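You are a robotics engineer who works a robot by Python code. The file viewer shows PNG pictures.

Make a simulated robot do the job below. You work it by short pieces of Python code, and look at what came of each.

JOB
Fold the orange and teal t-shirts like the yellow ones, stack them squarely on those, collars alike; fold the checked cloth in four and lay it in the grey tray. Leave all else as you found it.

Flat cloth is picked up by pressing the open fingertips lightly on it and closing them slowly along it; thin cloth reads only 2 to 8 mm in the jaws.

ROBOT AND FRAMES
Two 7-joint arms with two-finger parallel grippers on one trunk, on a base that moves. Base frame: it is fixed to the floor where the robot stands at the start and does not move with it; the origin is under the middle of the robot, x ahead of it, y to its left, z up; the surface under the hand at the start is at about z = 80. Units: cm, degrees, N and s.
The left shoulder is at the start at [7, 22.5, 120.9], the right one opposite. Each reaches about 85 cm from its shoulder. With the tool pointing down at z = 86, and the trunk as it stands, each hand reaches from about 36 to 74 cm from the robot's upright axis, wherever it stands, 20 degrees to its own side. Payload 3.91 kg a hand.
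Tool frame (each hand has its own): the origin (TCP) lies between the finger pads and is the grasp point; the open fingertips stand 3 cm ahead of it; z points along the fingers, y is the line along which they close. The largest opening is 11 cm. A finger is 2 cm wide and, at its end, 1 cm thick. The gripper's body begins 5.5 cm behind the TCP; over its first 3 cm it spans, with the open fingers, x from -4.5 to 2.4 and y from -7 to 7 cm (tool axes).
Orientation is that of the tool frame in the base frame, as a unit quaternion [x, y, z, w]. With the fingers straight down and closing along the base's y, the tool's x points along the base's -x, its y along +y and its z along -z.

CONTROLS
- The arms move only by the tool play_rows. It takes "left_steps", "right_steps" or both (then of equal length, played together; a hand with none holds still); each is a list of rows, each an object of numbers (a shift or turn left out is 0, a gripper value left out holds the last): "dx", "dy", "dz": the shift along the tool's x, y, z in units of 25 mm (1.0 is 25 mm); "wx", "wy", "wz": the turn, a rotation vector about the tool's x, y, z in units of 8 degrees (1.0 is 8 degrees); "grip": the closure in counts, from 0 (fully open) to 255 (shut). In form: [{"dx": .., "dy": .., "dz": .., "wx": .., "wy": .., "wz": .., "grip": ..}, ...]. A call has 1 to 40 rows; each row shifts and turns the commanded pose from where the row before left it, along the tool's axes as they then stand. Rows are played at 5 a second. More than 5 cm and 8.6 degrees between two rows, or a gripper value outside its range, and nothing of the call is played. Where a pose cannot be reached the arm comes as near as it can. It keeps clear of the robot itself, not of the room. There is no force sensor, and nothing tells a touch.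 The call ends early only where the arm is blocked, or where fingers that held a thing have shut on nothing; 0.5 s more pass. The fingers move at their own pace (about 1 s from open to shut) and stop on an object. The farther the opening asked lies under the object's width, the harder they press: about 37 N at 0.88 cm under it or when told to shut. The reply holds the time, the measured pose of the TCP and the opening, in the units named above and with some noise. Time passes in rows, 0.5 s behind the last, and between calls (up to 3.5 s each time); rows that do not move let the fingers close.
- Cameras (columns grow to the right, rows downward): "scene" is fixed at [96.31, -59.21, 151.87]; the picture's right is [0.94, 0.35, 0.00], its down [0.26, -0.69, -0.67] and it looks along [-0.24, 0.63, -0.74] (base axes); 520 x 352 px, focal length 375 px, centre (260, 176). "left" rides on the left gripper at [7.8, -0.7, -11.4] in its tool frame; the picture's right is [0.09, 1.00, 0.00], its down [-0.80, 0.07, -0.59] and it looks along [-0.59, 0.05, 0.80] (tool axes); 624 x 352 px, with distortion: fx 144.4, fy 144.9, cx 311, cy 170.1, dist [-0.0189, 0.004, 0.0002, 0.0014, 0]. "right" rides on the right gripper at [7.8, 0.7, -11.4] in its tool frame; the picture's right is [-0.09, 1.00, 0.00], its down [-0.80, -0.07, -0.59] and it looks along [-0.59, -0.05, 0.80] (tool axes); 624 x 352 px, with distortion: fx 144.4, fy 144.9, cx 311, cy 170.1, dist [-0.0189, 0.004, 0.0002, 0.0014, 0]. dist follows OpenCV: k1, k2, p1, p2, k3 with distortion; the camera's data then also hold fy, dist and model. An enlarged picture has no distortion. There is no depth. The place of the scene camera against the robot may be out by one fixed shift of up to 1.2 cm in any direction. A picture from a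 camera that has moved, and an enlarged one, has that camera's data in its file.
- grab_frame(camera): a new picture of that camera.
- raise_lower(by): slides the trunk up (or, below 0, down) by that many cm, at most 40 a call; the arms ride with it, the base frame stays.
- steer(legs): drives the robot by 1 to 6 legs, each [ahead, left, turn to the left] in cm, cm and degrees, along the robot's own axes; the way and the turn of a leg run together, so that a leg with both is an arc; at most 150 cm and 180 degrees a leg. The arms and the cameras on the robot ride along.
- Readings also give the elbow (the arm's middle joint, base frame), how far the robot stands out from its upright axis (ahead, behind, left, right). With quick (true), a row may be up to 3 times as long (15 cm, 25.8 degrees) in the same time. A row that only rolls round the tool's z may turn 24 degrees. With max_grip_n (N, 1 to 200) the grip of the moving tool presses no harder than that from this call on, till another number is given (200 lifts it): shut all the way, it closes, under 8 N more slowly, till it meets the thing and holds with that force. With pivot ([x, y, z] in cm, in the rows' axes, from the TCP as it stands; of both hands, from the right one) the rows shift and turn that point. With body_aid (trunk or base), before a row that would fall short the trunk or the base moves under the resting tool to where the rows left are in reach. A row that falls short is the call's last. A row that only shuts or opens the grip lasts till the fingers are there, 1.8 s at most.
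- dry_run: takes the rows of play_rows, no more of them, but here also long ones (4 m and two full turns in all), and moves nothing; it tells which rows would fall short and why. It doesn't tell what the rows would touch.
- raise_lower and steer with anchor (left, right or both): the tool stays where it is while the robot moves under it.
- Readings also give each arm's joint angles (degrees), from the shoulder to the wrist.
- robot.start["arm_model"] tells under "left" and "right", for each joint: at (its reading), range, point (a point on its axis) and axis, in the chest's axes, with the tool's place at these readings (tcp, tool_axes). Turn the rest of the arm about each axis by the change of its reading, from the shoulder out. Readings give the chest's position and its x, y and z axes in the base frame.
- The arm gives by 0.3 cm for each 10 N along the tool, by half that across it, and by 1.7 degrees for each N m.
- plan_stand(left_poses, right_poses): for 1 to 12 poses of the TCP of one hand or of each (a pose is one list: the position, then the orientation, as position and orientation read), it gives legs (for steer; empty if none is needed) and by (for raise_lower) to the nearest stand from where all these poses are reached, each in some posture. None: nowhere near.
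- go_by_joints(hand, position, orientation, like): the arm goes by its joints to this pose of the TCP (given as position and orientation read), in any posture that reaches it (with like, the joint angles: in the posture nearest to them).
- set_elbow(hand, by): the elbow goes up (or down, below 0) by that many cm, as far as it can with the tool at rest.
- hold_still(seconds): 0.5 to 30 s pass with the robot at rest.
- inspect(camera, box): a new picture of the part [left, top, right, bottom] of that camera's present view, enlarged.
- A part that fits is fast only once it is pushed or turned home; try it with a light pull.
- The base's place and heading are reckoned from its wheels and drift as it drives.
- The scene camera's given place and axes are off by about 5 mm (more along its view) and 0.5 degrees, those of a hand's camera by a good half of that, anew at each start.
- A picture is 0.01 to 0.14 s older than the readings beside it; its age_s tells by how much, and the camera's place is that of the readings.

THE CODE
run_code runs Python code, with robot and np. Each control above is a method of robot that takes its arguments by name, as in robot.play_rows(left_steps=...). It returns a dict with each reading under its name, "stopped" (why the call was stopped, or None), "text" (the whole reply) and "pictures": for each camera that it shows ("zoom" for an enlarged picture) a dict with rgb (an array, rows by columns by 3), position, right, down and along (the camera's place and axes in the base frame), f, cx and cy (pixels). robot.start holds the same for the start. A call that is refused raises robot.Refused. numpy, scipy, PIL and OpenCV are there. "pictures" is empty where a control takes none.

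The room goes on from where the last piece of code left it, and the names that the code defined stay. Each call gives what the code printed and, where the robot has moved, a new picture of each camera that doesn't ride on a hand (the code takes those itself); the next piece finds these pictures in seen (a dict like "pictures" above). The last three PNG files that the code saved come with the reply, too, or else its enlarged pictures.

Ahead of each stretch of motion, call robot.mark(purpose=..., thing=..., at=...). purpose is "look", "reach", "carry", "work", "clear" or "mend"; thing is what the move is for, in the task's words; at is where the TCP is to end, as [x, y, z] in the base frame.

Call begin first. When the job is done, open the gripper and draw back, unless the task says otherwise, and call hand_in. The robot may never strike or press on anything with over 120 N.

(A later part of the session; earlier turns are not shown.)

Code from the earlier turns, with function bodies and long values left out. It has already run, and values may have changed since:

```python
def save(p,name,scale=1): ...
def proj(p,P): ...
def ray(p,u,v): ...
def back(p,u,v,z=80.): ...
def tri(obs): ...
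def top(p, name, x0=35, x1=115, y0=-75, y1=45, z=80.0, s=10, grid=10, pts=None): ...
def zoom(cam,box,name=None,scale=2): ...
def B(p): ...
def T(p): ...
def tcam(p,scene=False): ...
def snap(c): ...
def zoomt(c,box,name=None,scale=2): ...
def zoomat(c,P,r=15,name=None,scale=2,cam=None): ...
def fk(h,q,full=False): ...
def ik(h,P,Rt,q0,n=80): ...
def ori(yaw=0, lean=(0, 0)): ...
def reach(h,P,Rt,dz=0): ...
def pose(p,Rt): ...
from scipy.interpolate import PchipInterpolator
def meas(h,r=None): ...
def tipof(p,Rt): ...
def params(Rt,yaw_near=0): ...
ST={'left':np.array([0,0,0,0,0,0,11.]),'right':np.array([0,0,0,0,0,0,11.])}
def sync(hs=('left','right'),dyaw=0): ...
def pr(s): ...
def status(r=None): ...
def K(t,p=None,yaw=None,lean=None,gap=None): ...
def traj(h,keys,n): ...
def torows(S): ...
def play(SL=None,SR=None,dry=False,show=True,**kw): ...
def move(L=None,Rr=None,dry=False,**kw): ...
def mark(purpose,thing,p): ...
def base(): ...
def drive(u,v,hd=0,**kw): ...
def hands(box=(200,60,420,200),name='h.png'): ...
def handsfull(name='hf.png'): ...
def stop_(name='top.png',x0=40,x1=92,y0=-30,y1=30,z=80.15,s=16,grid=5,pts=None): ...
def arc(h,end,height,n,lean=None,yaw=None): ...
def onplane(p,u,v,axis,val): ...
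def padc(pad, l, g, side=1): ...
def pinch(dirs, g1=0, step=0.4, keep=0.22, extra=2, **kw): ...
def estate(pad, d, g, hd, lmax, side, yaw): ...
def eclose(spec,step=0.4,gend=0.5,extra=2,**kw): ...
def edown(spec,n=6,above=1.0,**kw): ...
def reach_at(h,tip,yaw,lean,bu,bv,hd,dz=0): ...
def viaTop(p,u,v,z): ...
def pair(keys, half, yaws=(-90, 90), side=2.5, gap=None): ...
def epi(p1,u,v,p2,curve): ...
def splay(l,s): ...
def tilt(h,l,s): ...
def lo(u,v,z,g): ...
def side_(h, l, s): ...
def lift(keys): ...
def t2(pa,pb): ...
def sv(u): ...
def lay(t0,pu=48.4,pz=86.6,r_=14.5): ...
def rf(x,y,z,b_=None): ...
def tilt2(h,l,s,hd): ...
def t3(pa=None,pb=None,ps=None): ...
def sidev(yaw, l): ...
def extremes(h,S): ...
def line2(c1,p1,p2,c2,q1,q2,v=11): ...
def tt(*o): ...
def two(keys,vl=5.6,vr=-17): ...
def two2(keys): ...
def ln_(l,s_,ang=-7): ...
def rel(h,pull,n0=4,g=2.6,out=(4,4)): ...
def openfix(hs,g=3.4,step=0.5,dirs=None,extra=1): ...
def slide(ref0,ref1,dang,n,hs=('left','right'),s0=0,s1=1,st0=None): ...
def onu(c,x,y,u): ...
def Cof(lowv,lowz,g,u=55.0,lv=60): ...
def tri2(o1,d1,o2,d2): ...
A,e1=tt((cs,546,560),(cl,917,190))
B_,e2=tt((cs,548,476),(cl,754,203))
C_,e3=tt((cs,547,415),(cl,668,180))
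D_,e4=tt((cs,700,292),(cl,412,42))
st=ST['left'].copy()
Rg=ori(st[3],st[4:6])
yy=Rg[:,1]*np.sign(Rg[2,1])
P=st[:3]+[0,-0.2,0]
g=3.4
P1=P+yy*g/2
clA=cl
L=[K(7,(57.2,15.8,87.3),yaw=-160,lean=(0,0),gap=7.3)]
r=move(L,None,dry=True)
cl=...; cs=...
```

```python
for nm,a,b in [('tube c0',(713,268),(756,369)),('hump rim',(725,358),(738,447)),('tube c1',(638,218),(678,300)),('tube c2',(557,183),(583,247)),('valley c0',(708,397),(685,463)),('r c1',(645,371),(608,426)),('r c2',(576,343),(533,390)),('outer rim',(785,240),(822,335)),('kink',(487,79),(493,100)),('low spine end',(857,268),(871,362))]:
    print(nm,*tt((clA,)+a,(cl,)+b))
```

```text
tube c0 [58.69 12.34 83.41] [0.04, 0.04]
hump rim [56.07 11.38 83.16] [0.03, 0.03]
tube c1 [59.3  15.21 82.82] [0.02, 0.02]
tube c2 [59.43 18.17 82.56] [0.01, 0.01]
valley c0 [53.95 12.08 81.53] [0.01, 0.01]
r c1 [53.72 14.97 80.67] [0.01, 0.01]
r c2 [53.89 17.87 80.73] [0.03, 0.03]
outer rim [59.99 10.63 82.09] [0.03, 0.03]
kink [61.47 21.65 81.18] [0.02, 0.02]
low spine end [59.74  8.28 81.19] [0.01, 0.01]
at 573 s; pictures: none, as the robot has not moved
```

```python
Pp=np.array([57.35,16.25,80.45])
mark('work','checked cloth',Pp)
move([K(4,Pp+[0,0,3.2]),K(10,Pp)],None)
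cl=zoomt('left',(190,60,430,210),'l.png')
cs=zoomt('scene',(190,65,280,135),'s.png')
c0=np.array([54.6,15.8])
def turnslide(c0,c1,dang,n,nrot,vmid):
    st=ST['left']; S=np.tile(st,(n+1,1))
    for i in range(n+1):
        x=min(1,i/nrot); x=0.35*x*x*(3-2*x)+0.65*x
        f=PchipInterpolator([-1,0,nrot*0.8,n,n+1],[0,0,vmid,1,1])(i)
        a=np.radians(dang*x); Rm=np.array([[np.cos(a),-np.sin(a)],[np.sin(a),np.cos(a)]])
        S[i,:2]=c0+(np.array(c1)-c0)*f+Rm@(st[:2]-c0); S[i,3]=st[3]+dang*x
    return S
S=turnslide(c0,(55.0,27.0),184,36,28,0.42); print(S[::4].round(1))
r=play(S,None,dry=True)
```

```text
t 574.9 stopped None base [22.34, 4.53, 6.4] chest z 120.76
  left tip [57.39 16.24 80.44] ang [-160.1   -0.1   -0.2] gap 7.25 | cmd [  57.35   16.25   80.45 -160.      0.      0.      7.3 ] q [99.2, 49.1, -125.9, 127.8, -63.1, -12.6, 8.7]
  right tip [ 60.34 -31.49  99.93] ang [264.8  -8.3 -10. ] gap 4.56 | cmd [ 60.31 -31.14 100.   265.    -8.   -10.     4.6 ] q [129.3, 78.5, -115.5, 126.3, -83.0, 15.5, -131.0]
[[  57.4   16.2   80.4 -160.     0.     0.     7.3]
 [  57.    17.4   80.4 -139.3    0.     0.     7.3]
 [  56.2   18.9   80.4 -113.1    0.     0.     7.3]
 [  54.9   20.3   80.4  -83.4    0.     0.     7.3]
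 [  53.4   21.1   80.4  -52.6    0.     0.     7.3]
 [  52.4   21.3   80.4  -22.9    0.     0.     7.3]
 [  52.    21.5   80.4    3.3    0.     0.     7.3]
 [  52.2   22.8   80.4   24.     0.     0.     7.3]
 [  52.2   25.3   80.4   24.     0.     0.     7.3]
 [  52.3   26.4   80.4   24.     0.     0.     7.3]]
left rows 36 max step 0.65 max turn 7.72
left hand would fall short: row 28 (row 28: joint 5, 7 at its end (1 is at the shoulder); short by 0.3 cm and 4.0 degrees; another posture of the arm reaches the last pose; with body_aid the robot looks for a place from which the rows are in reach)
at 575 s; pictures: scene, l.png, s.png
```

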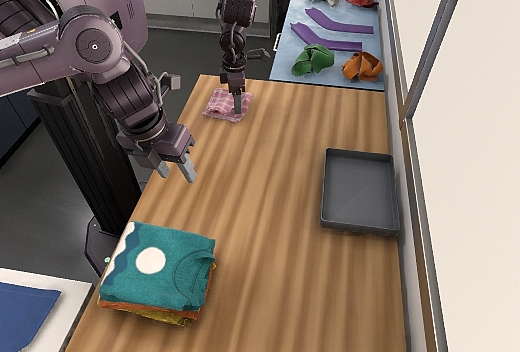

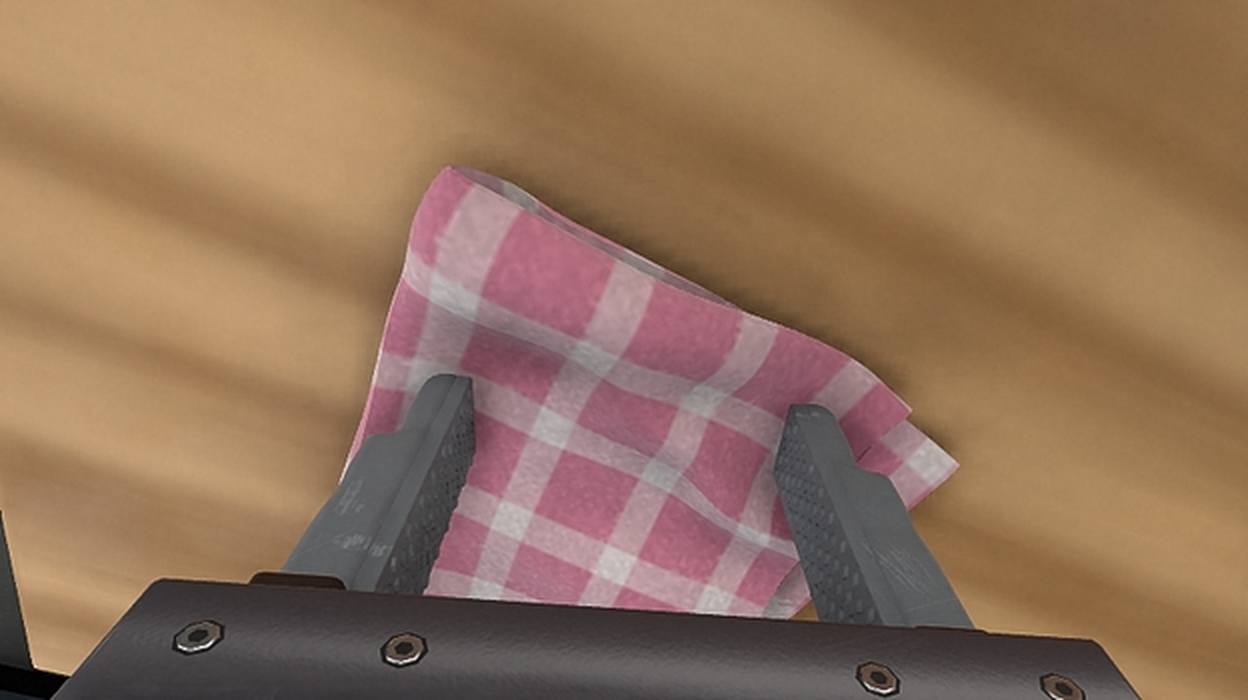

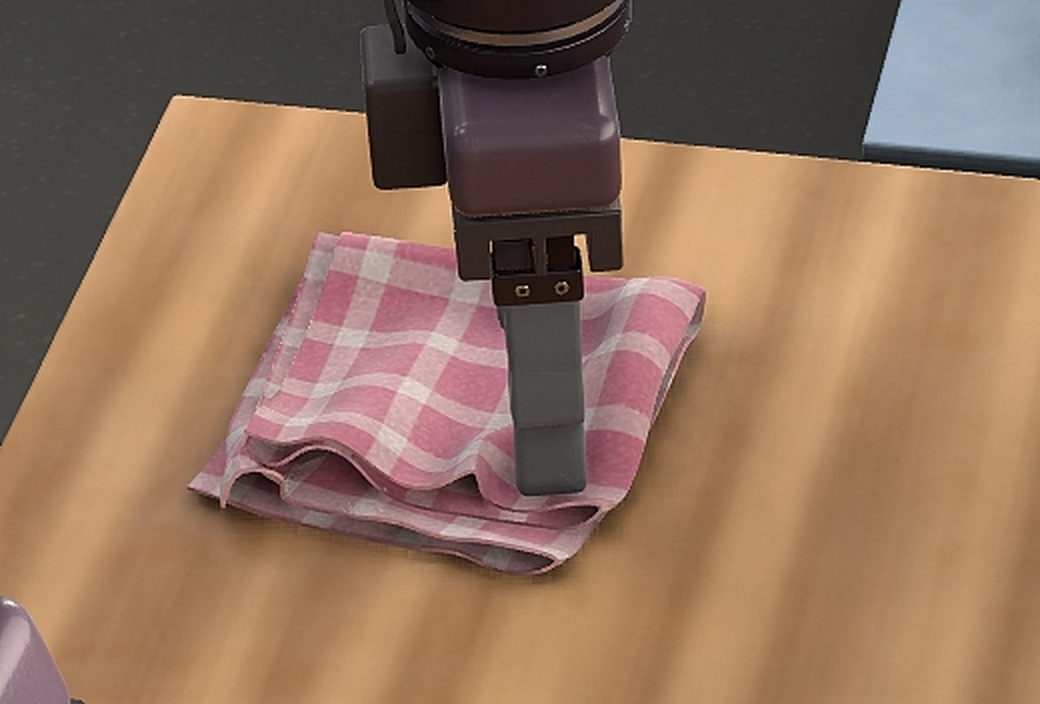

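```python
ok=None
for dang,nrot,vm,cu in [(182,32,0.55,55.5),(180,32,0.55,55.5),(177,32,0.55,55.8)]:
    S=turnslide(c0,(cu,27.0),dang,37,nrot,vm); S[1:,2]=80.41
    r=play(S,None,dry=True)
    if 'every row' in r['text']: ok=S; print(dang); break
if ok is not None:
    mark('work','checked cloth',ok[-1,:3])
    play(ok,None)
    cl=zoomt('left',(190,60,430,210),'l.png')
    top(snap('left'),'tl.png',42,68,16,40,z=80.3,s=30,grid=2)
    cs=zoomt('scene',(190,50,290,125),'s.png')
```

```text
left rows 37 max step 0.53 max turn 6.68
every row is in reach
182
t 582.6 stopped None base [22.34, 4.53, 6.4] chest z 120.77
  left tip [52.8  26.45 80.42] ang [22.   0.2 -0.2] gap 7.25 | cmd [52.77 26.45 80.41 22.    0.    0.    7.3 ] q [92.0, 80.9, -120.5, 134.9, -68.9, -19.5, 167.3]
  right tip [ 60.33 -31.46  99.95] ang [264.8  -8.3 -10. ] gap 4.56 | cmd [ 60.31 -31.14 100.   265.    -8.   -10.     4.6 ] q [129.2, 78.4, -115.5, 126.1, -83.0, 15.5, -131.1]
at 583 s; pictures: scene, l.png, tl.png, s.png
```

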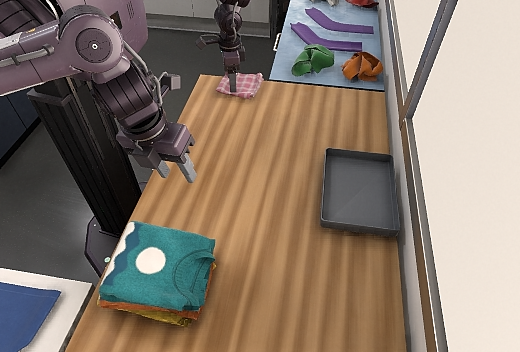

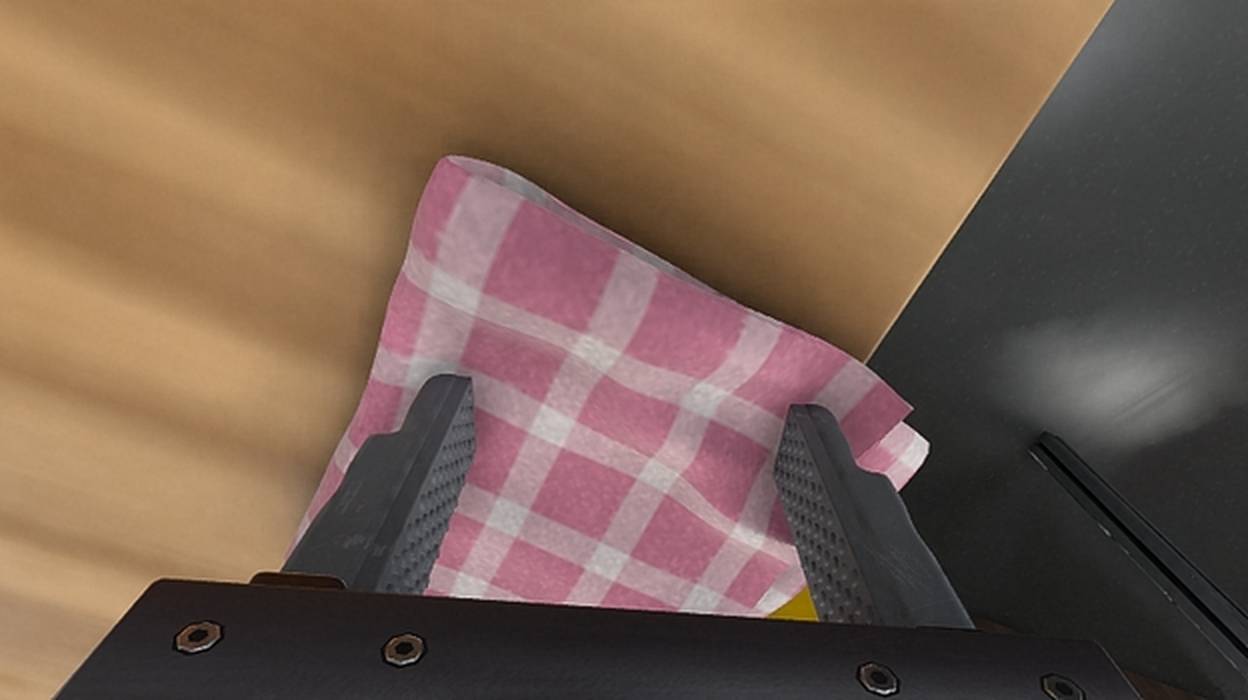

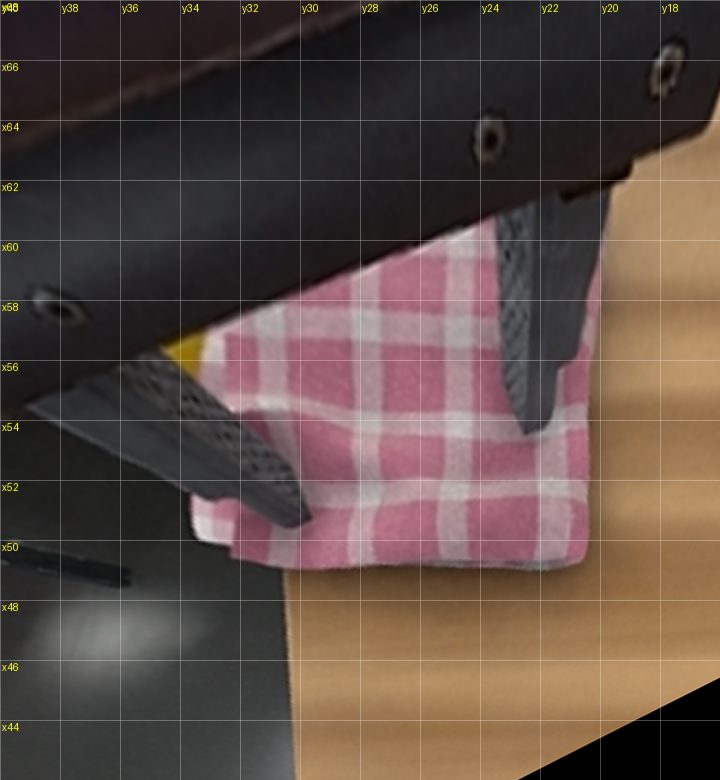

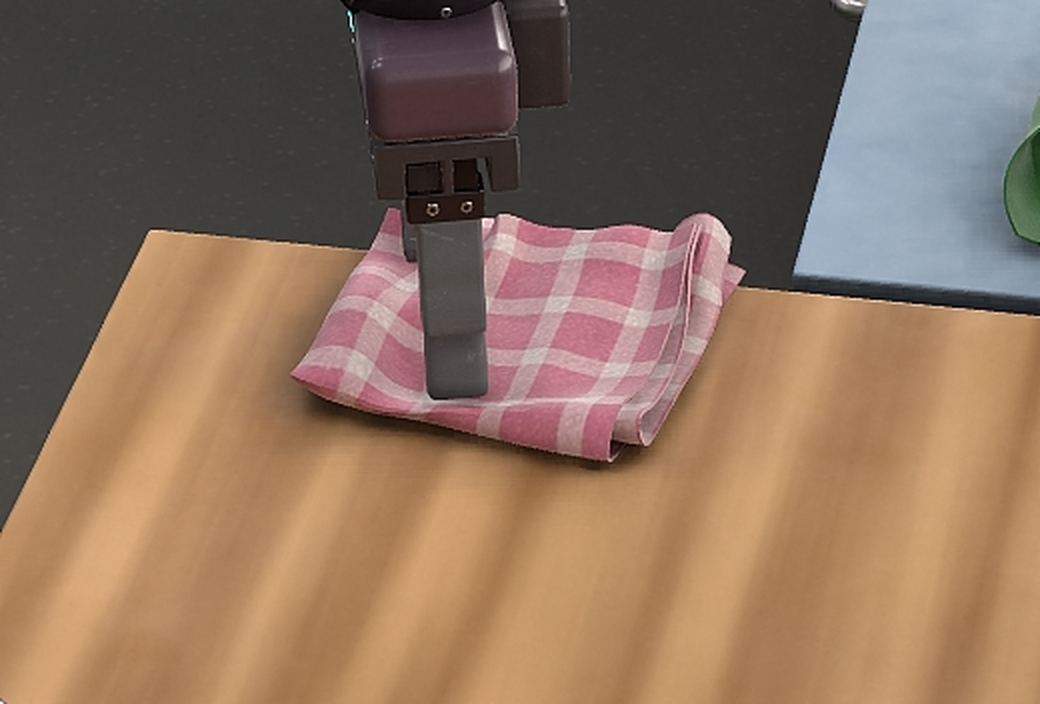

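```python
P0=ST['left'][:3]+[-0.2,1.3,0]
L=[K(3,P0,yaw=22,lean=(0,0),gap=7.3),K(4,P0,yaw=22,lean=(0,0)),K(6,P0+[0,0,1.2],yaw=22,lean=(0,0)),K(9,P0+[0.3,1.0,5.0],yaw=17,lean=(0,10)),K(15,(54.6,36.5,86.0),yaw=8,lean=(-1,38)),K(20,(55.2,38.5,82.5),yaw=2,lean=(-2,57),gap=8.5),K(23,(55.3,37.5,80.2),lean=(-2,60))]
r=move(L,None,dry=True)
if 'every row' in r['text']:
    mark('reach','checked cloth',(55.3,31.8,80.8))
    move(L,None)
    cl=zoomt('left',(200,70,420,200),'l.png')
    cs=zoomt('scene',(190,50,290,125),'s.png')
```

```text
left rows 23 max step 1.88 max turn 4.91
every row is in reach
t 588.1 stopped None base [22.34, 4.53, 6.4] chest z 120.78
  left tip [55.36 37.42 80.11] ang [ 1.9 -2.  60. ] gap 8.46 | cmd [55.3 37.5 80.2  2.  -2.  60.   8.5] q [86.4, 91.7, -133.8, 83.7, -40.8, 64.6, 92.2]
  right tip [ 60.35 -31.36  99.97] ang [264.8  -8.3 -10. ] gap 4.56 | cmd [ 60.31 -31.14 100.   265.    -8.   -10.     4.6 ] q [129.2, 78.4, -115.5, 126.1, -82.9, 15.5, -131.1]
at 588 s; pictures: scene, l.png, s.png
```

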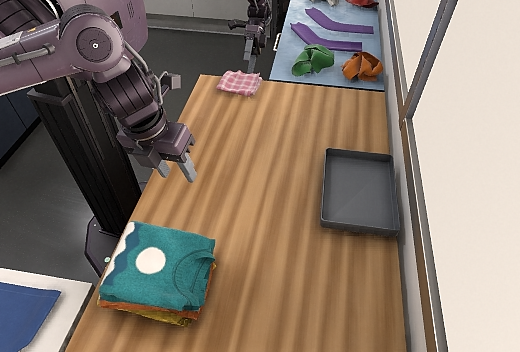

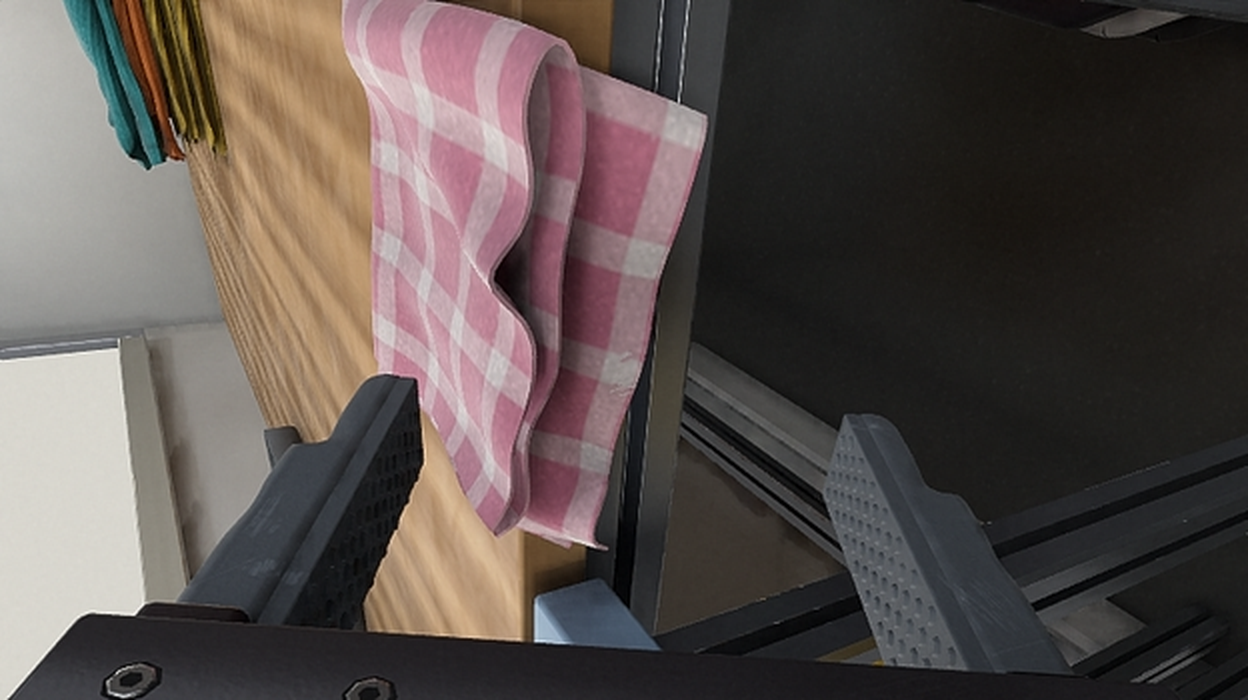

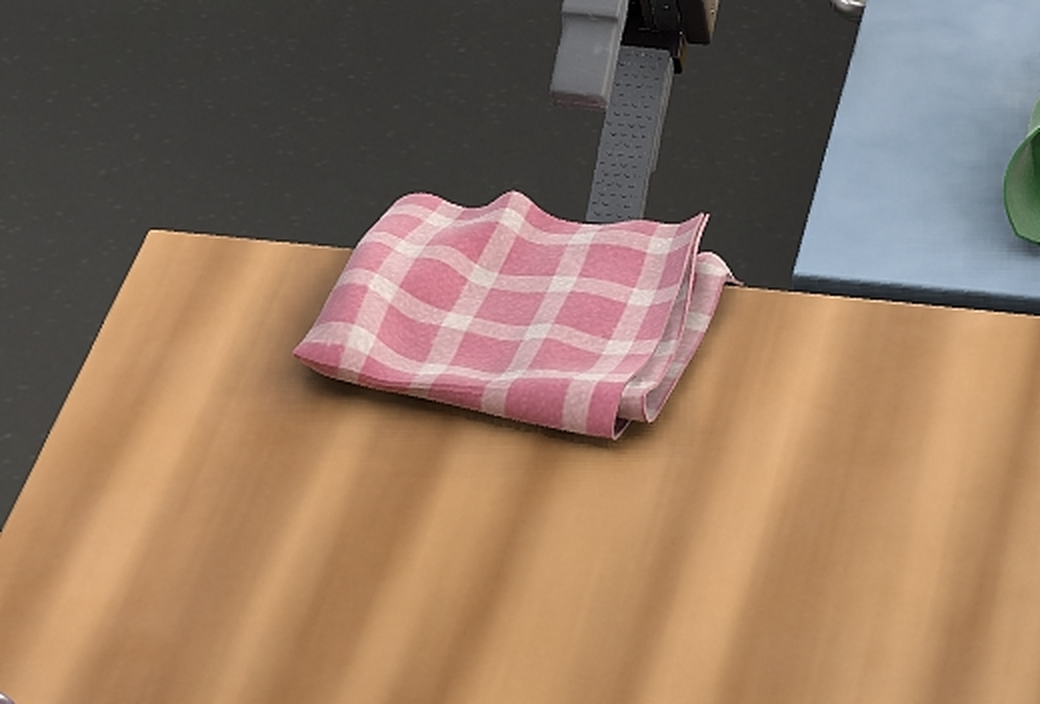

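```python
clA=cl
print(onu(cl,637,372,55.8),onu(cl,533,385,56.9))
L=[K(5,Cof(35.2,75.0,9.5,u=55.3),gap=9.5)]
mark('reach','checked cloth',(55.3,31.8,80.8))
move(L,None)
cl=zoomt('left',(200,60,420,200),'l.png')
```

```text
[55.8  34.26 78.04] [56.9  32.14 79.92]
t 589.5 stopped None base [22.34, 4.53, 6.4] chest z 120.78
  left tip [55.35 32.7  79.09] ang [ 2.1 -2.1 60.1] gap 9.48 | cmd [55.3  32.83 79.11  2.   -2.   60.    9.5 ] q [85.0, 91.9, -134.8, 91.7, -30.0, 58.4, 101.7]
  right tip [ 60.33 -31.38  99.98] ang [264.8  -8.3 -10. ] gap 4.56 | cmd [ 60.31 -31.14 100.   265.    -8.   -10.     4.6 ] q [129.2, 78.4, -115.5, 126.1, -82.9, 15.5, -131.1]
at 590 s; pictures: scene, l.png
```

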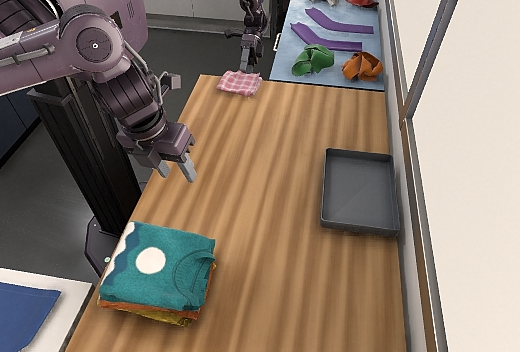

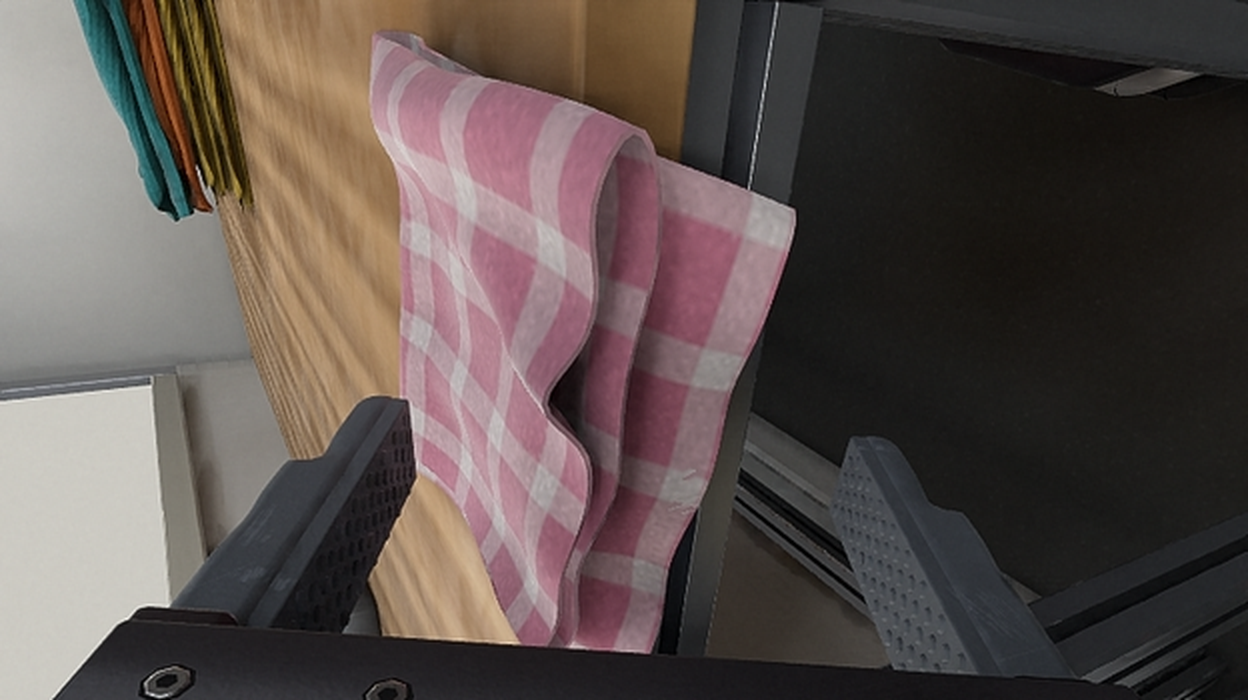

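```python
for nm,a,b in [('L2 spine corner',(707,116),(796,210)),('L2 r3',(640,257),(716,370)),('L2 r2',(620,371),(682,487)),('L2 r1',(593,457),(648,573)),('L4 tube cross',(497,152),(550,254)),('L4 valley cross',(501,371),(545,491)),('L4 hump rim',(491,276),(545,404)),('L3 rim r3',(572,203),(641,314))]:
    print(nm,*tt((clA,)+a,(cl,)+b))
```

```text
L2 spine corner [50.17 33.39 76.4 ] [0.02, 0.02]
L2 r3 [52.98 33.99 78.13] [0.03, 0.03]
L2 r2 [56.19 33.37 77.97] [0.02, 0.02]
L2 r1 [58.93 33.1  78.38] [0.05, 0.05]
L4 tube cross [51.29 31.6  80.71] [0.01, 0.01]
L4 valley cross [56.35 32.15 80.87] [0.03, 0.03]
L4 hump rim [53.18 33.88 81.78] [0.01, 0.01]
L3 rim r3 [51.89 33.45 79.7 ] [0.02, 0.02]
at 590 s; pictures: none, as the robot has not moved
```

```python
U=55.3
ks=[(4,31.95,75.3,9.5),(6,31.8,76.2,8.6),(9,32.4,77.7,6.6),(12,32.5,79.2,4.4),(15,32.0,80.2,2.2),(18,31.75,80.6,0.4),(19,31.75,80.6,0.0),(21,31.75,80.6,0.0)]
L=[K(t,Cof(v,z,max(g,0.4),u=U),gap=g) for t,v,z,g in ks]
S=traj('left',L,21); S[5:-1,6]=S[6:,6]
r=play(S,None,dry=True)
if 'every row' in r['text']:
    mark('reach','checked cloth',S[-1,:3])
    play(S,None)
    cl=zoomt('left',(200,60,420,200),'l.png')
    cs=zoomt('scene',(190,50,290,125),'s.png')
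```

```text
left rows 21 max step 1.12 max turn 0.0
every row is in reach
t 594.4 stopped None base [22.34, 4.53, 6.4] chest z 120.82
  left tip [55.34 31.54 80.72] ang [ 2.2 -1.9 60.1] gap 0.51 | cmd [55.3  31.65 80.77  2.   -2.   60.    0.  ] q [77.1, 94.4, -123.8, 95.8, -33.2, 56.3, 102.0]
  right tip [ 60.33 -31.38  99.97] ang [264.8  -8.3 -10. ] gap 4.56 | cmd [ 60.31 -31.14 100.   265.    -8.   -10.     4.6 ] q [129.2, 78.4, -115.5, 126.1, -82.9, 15.4, -131.1]
at 594 s; pictures: scene, l.png, s.png
```

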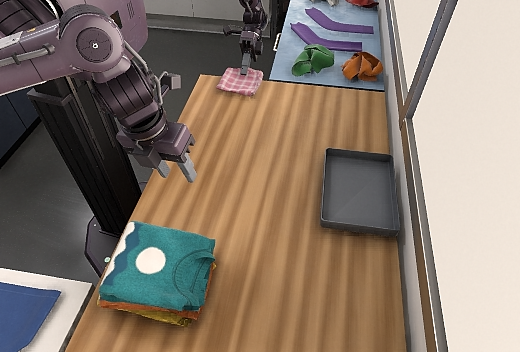

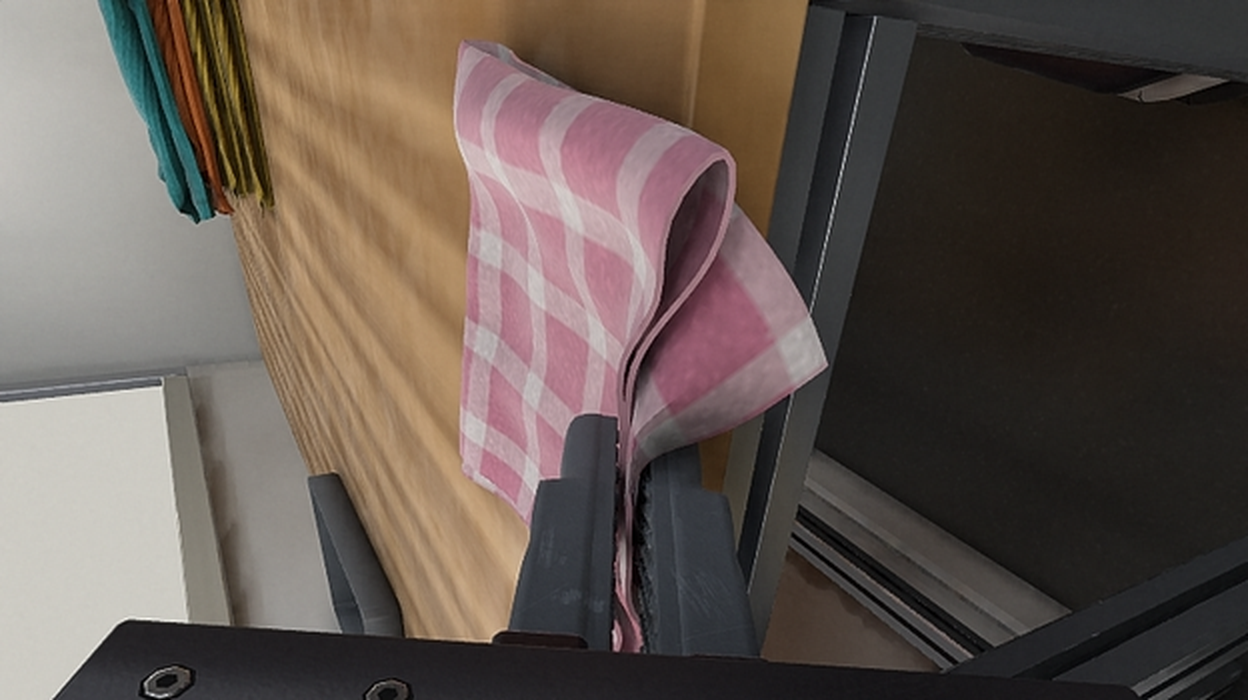

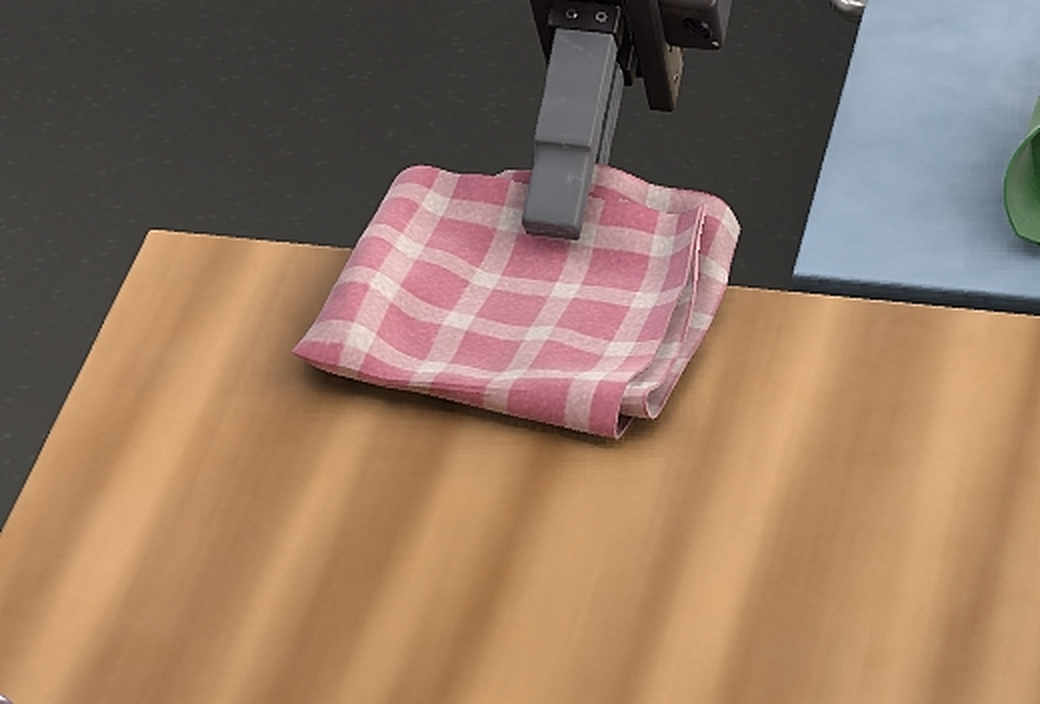

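```python
Pc=np.array(rf(49,4,96))
L=[K(4,(55.4,31.5,83.5),lean=(-2,55)),K(9,(55.8,30.5,89),lean=(-2,45)),K(14,(57.5,27,94),lean=(-3,36)),K(21,(65,13,96),lean=(-4,30)),K(27,Pc,yaw=3,lean=(-5,27))]
r=move(L,None,dry=True)
if 'every row' in r['text']:
    mark('carry','checked cloth',Pc)
    move(L,None)
    cl=zoomt('left',(180,60,440,220),'l.png')
    p=snap('scene'); uv=proj(p,Pc-[0,3,4]); cs=zoomt('scene',(uv[0]-55,uv[1]-45,uv[0]+55,uv[1]+40),'s.png')
```

```text
left rows 27 max step 3.24 max turn 2.0
every row is in reach
t 600.8 stopped None base [22.34, 4.53, 6.4] chest z 120.84
  left tip [72.01 -0.14 95.87] ang [ 3.2 -5.2 26.8] gap 0.51 | cmd [71.96 -0.01 96.    3.   -5.   27.    0.  ] q [92.2, 43.7, -90.1, 108.4, -63.6, 5.9, 164.8]
  right tip [ 60.32 -31.53  99.93] ang [264.8  -8.3 -10. ] gap 4.56 | cmd [ 60.31 -31.14 100.   265.    -8.   -10.     4.6 ] q [129.3, 78.6, -115.5, 126.4, -83.0, 15.4, -131.0]
at 602 s; pictures: scene, l.png, s.png
```

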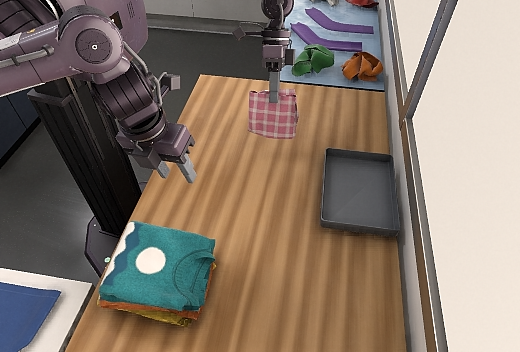

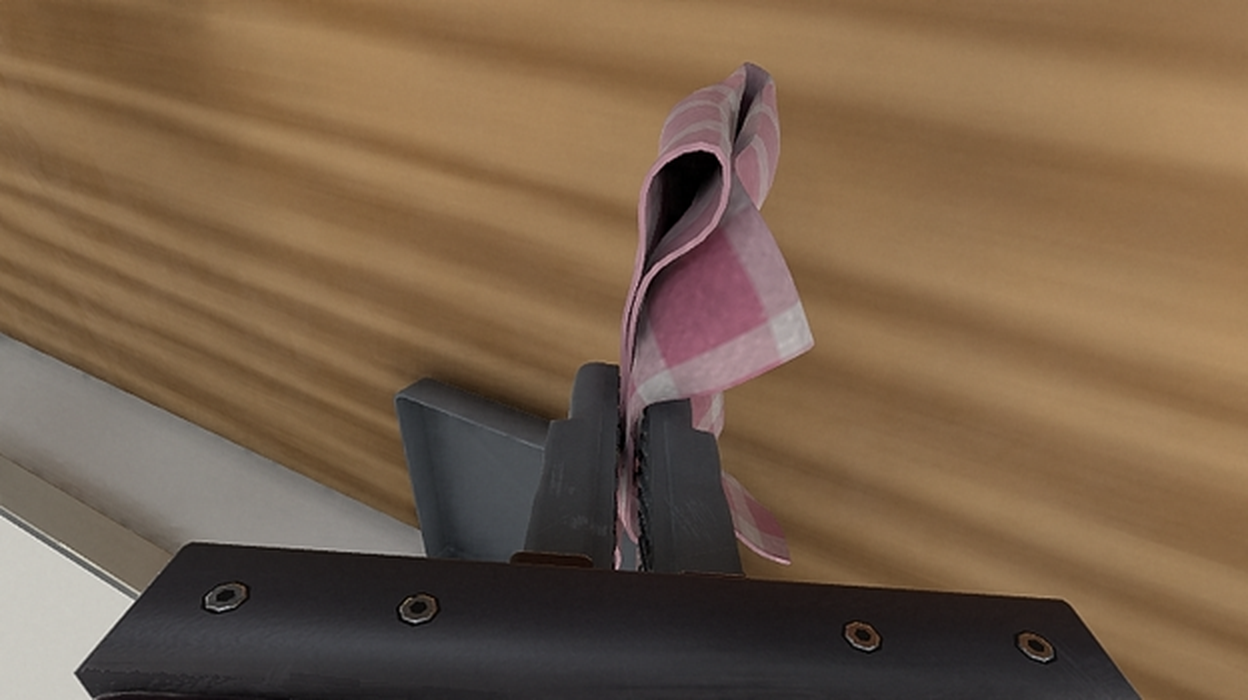

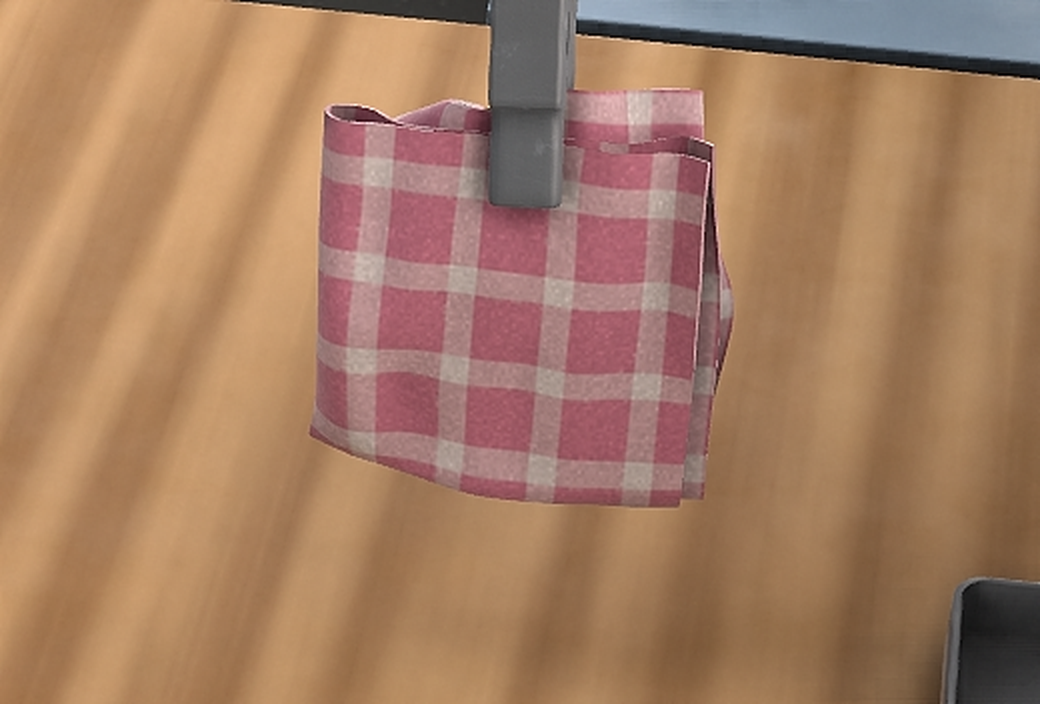

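```python
mark('carry','checked cloth',rf(49,4,96,((39.2,-17.6),-6.5)))
drive(39.2,-17.6,-6.5)
a=snap('left'); save(a,'l.png',2)
top(a,'tl.png',76,112,-34,8,z=83.4,s=22,grid=5)
p=snap('scene'); cs=zoomt('scene',(280,110,430,260),'s.png')
```

```text
t 603.9 stopped None base [42.07, -9.47, 4.9] chest z 120.84
  left tip [ 88.31 -18.91  95.87] ang [ 1.8 -4.5 27. ] gap 0.51 | cmd [ 88.31 -18.91  95.87   1.81  -4.52  26.96   0.  ] q [92.2, 43.7, -90.1, 108.4, -63.7, 5.9, 164.7]
  right tip [ 75.85 -50.03  99.93] ang [263.4  -8.5  -9.9] gap 4.56 | cmd [ 75.85 -50.03  99.93 263.37  -8.54  -9.92   4.6 ] q [129.3, 78.7, -115.5, 126.5, -83.0, 15.4, -131.0]
(array([ 39.42938408, -17.46108448]), -6.299999999999999)
at 605 s; pictures: scene, l.png, tl.png, s.png
```

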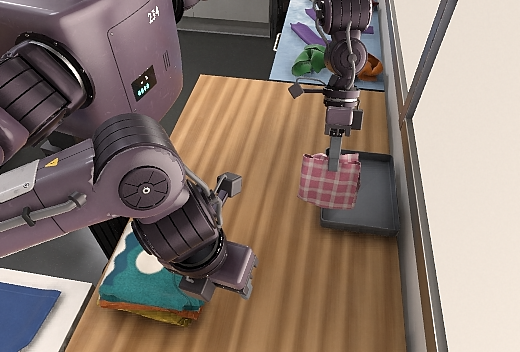

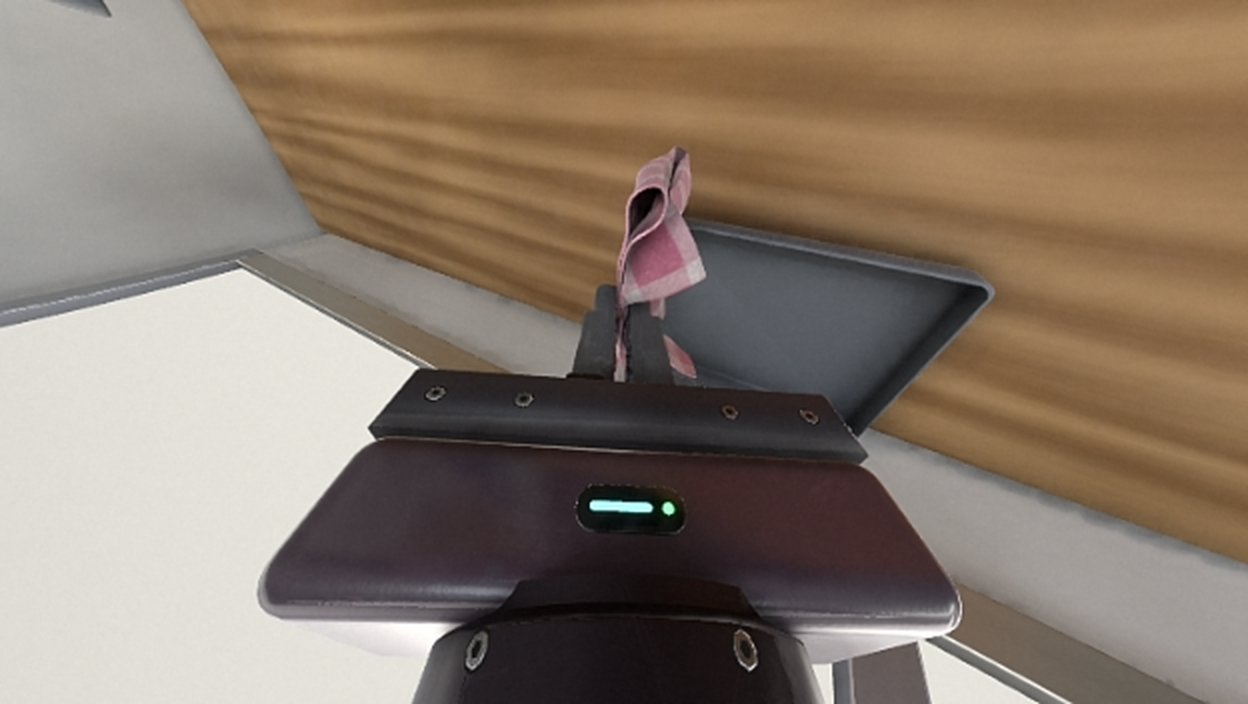

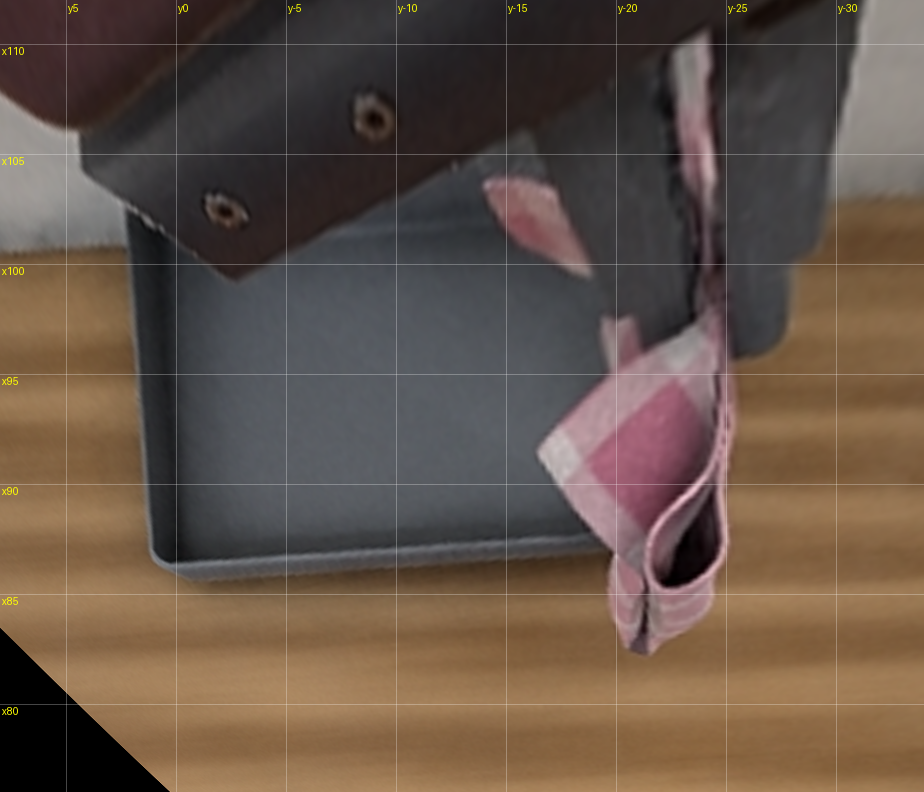

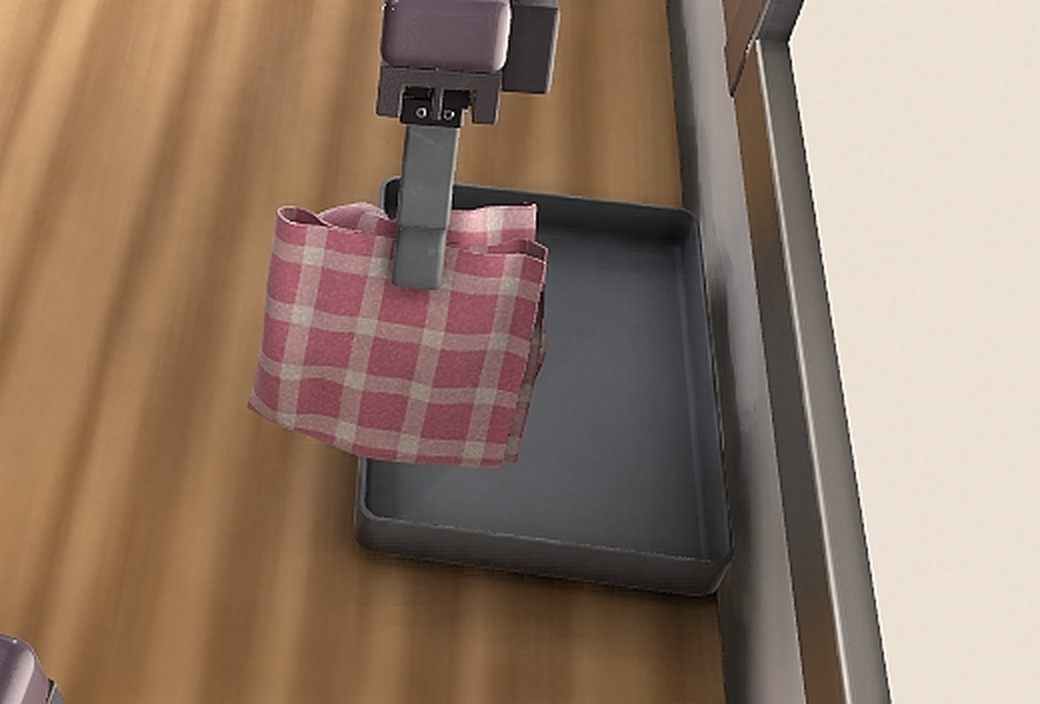

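```python
def tu(v): return 95.25-(v+10.3)*np.tan(np.radians(3.7))
LK=[K(7,(tu(-18)-0.8,-18.2,95.2),yaw=3,lean=(-5,30)),K(11,(tu(-16.8),-16.8,92.8),lean=(-5,33)),K(15,(tu(-14.4),-14.4,90.0),lean=(-5,35)),K(19,(tu(-11.3),-11.3,87.3),lean=(-5,37)),K(23,(tu(-8.6),-8.6,84.8),lean=(-5,38)),K(26,(tu(-7),-7.0,83.0)),K(29,(tu(-7),-6.9,81.7))]
SL_=traj('left',LK,29)
r=play(SL_,None,dry=True); print(extremes('left',SL_))
if 'every row' in r['text']:
    mark('carry','checked cloth',SL_[-1,:3])
    play(SL_[:12],None)
    a=snap('left'); save(a,'l.png',2)
    cs=zoomt('scene',(300,120,430,250),'s.png')
```

```text
left rows 29 max step 1.35 max turn 0.75
every row is in reach
(np.float64(99.6), np.float64(83.9))
t 607.5 stopped None base [42.07, -9.47, 4.9] chest z 120.95
  left tip [ 95.65 -16.73  92.8 ] ang [ 3.  -5.2 33. ] gap 0.51 | cmd [ 95.67 -16.8   92.8    3.    -5.    33.     0.  ] q [87.1, 44.2, -91.8, 93.2, -55.6, 11.8, 150.7]
  right tip [ 75.87 -49.99  99.96] ang [263.4  -8.5  -9.9] gap 4.56 | cmd [ 75.85 -50.03  99.93 263.37  -8.54  -9.92   4.6 ] q [129.2, 78.7, -115.5, 126.5, -82.9, 15.3, -131.0]
at 608 s; pictures: scene, l.png, s.png
```

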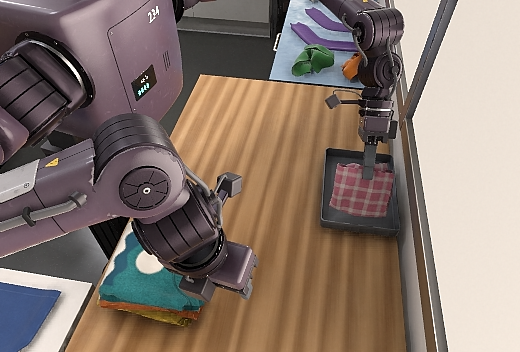

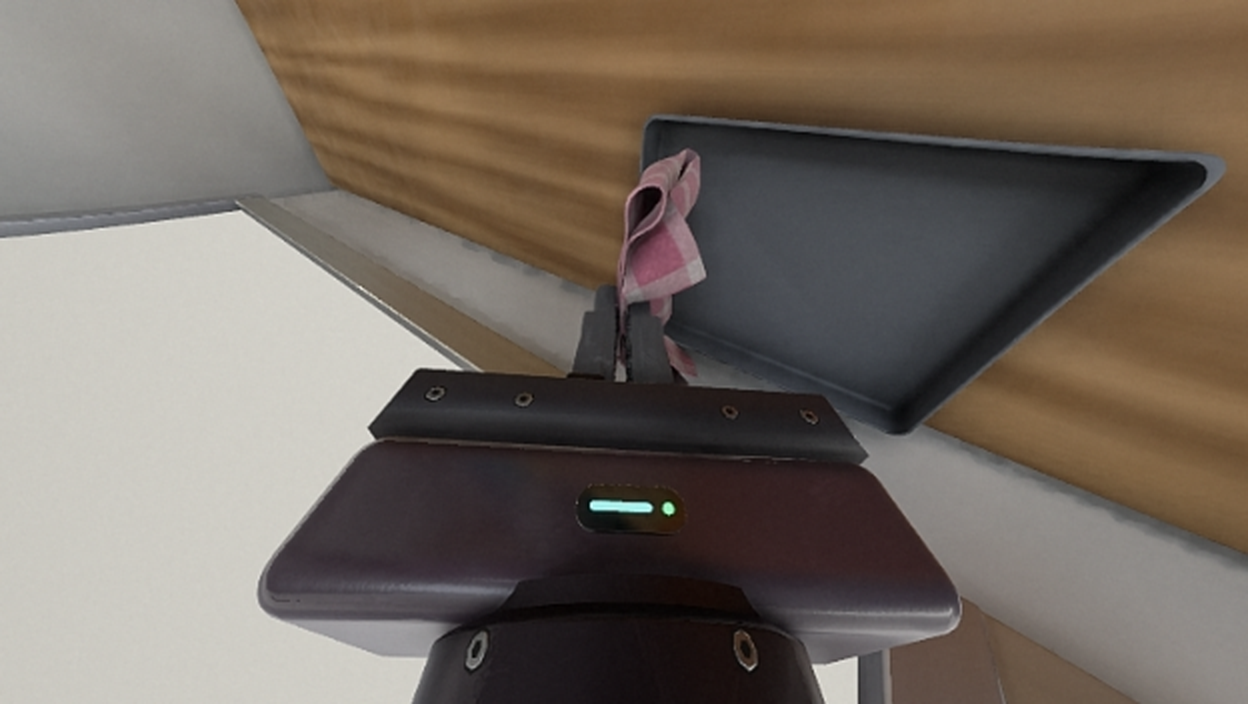

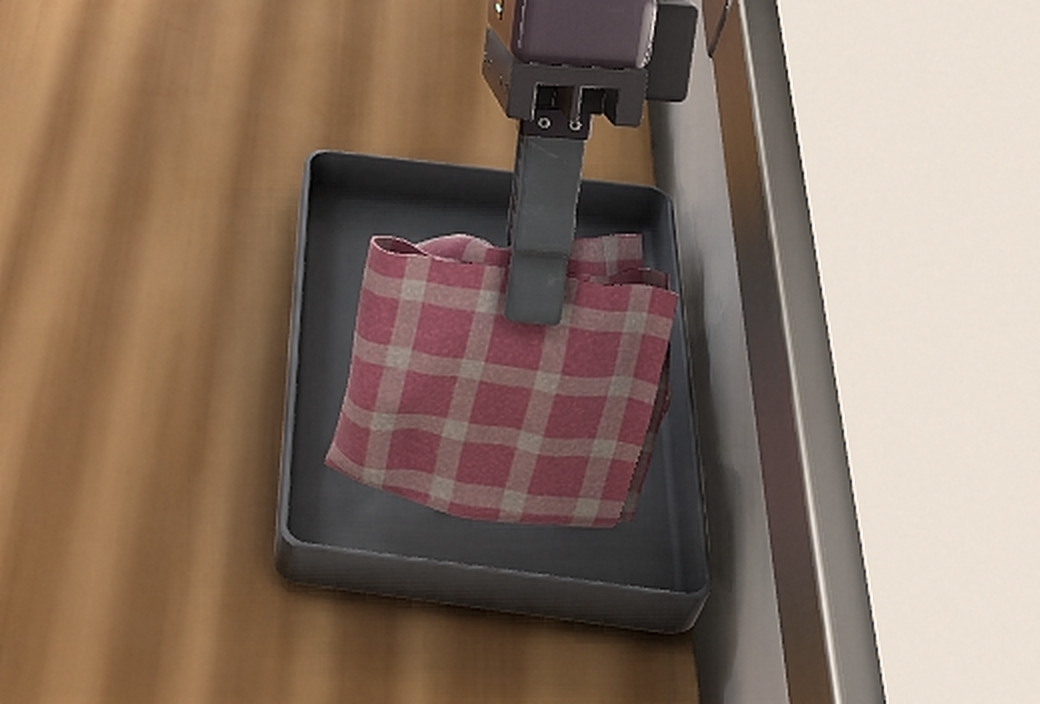

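```python
print(back(a,1210/2,165/2,83.4).round(1),back(a,652/2,120/2,83.4).round(1),back(a,903/2,432/2,83.4).round(1))
mark('carry','checked cloth',SL_[-1,:3])
play(SL_[11:28],None)
cl=zoomt('left',(180,30,440,200),'l.png')
cs=zoomt('scene',(305,135,420,245),'s.png')
```

```text
[86.5  0.8 83.4] [ 88.2 -21.5  83.4] [102.7   2.2  83.4]
t 612.6 stopped None base [42.07, -9.47, 4.9] chest z 120.9
  left tip [95.02 -6.94 82.42] ang [ 3.3 -5.1 38.1] gap 0.51 | cmd [95.04 -6.95 82.44  3.   -5.   38.    0.  ] q [75.2, 55.8, -96.7, 88.4, -42.5, 18.9, 134.2]
  right tip [ 75.86 -49.96  99.95] ang [263.4  -8.5  -9.9] gap 4.56 | cmd [ 75.85 -50.03  99.93 263.37  -8.54  -9.92   4.6 ] q [129.2, 78.7, -115.5, 126.4, -82.9, 15.3, -131.0]
at 613 s; pictures: scene, l.png, s.png
```

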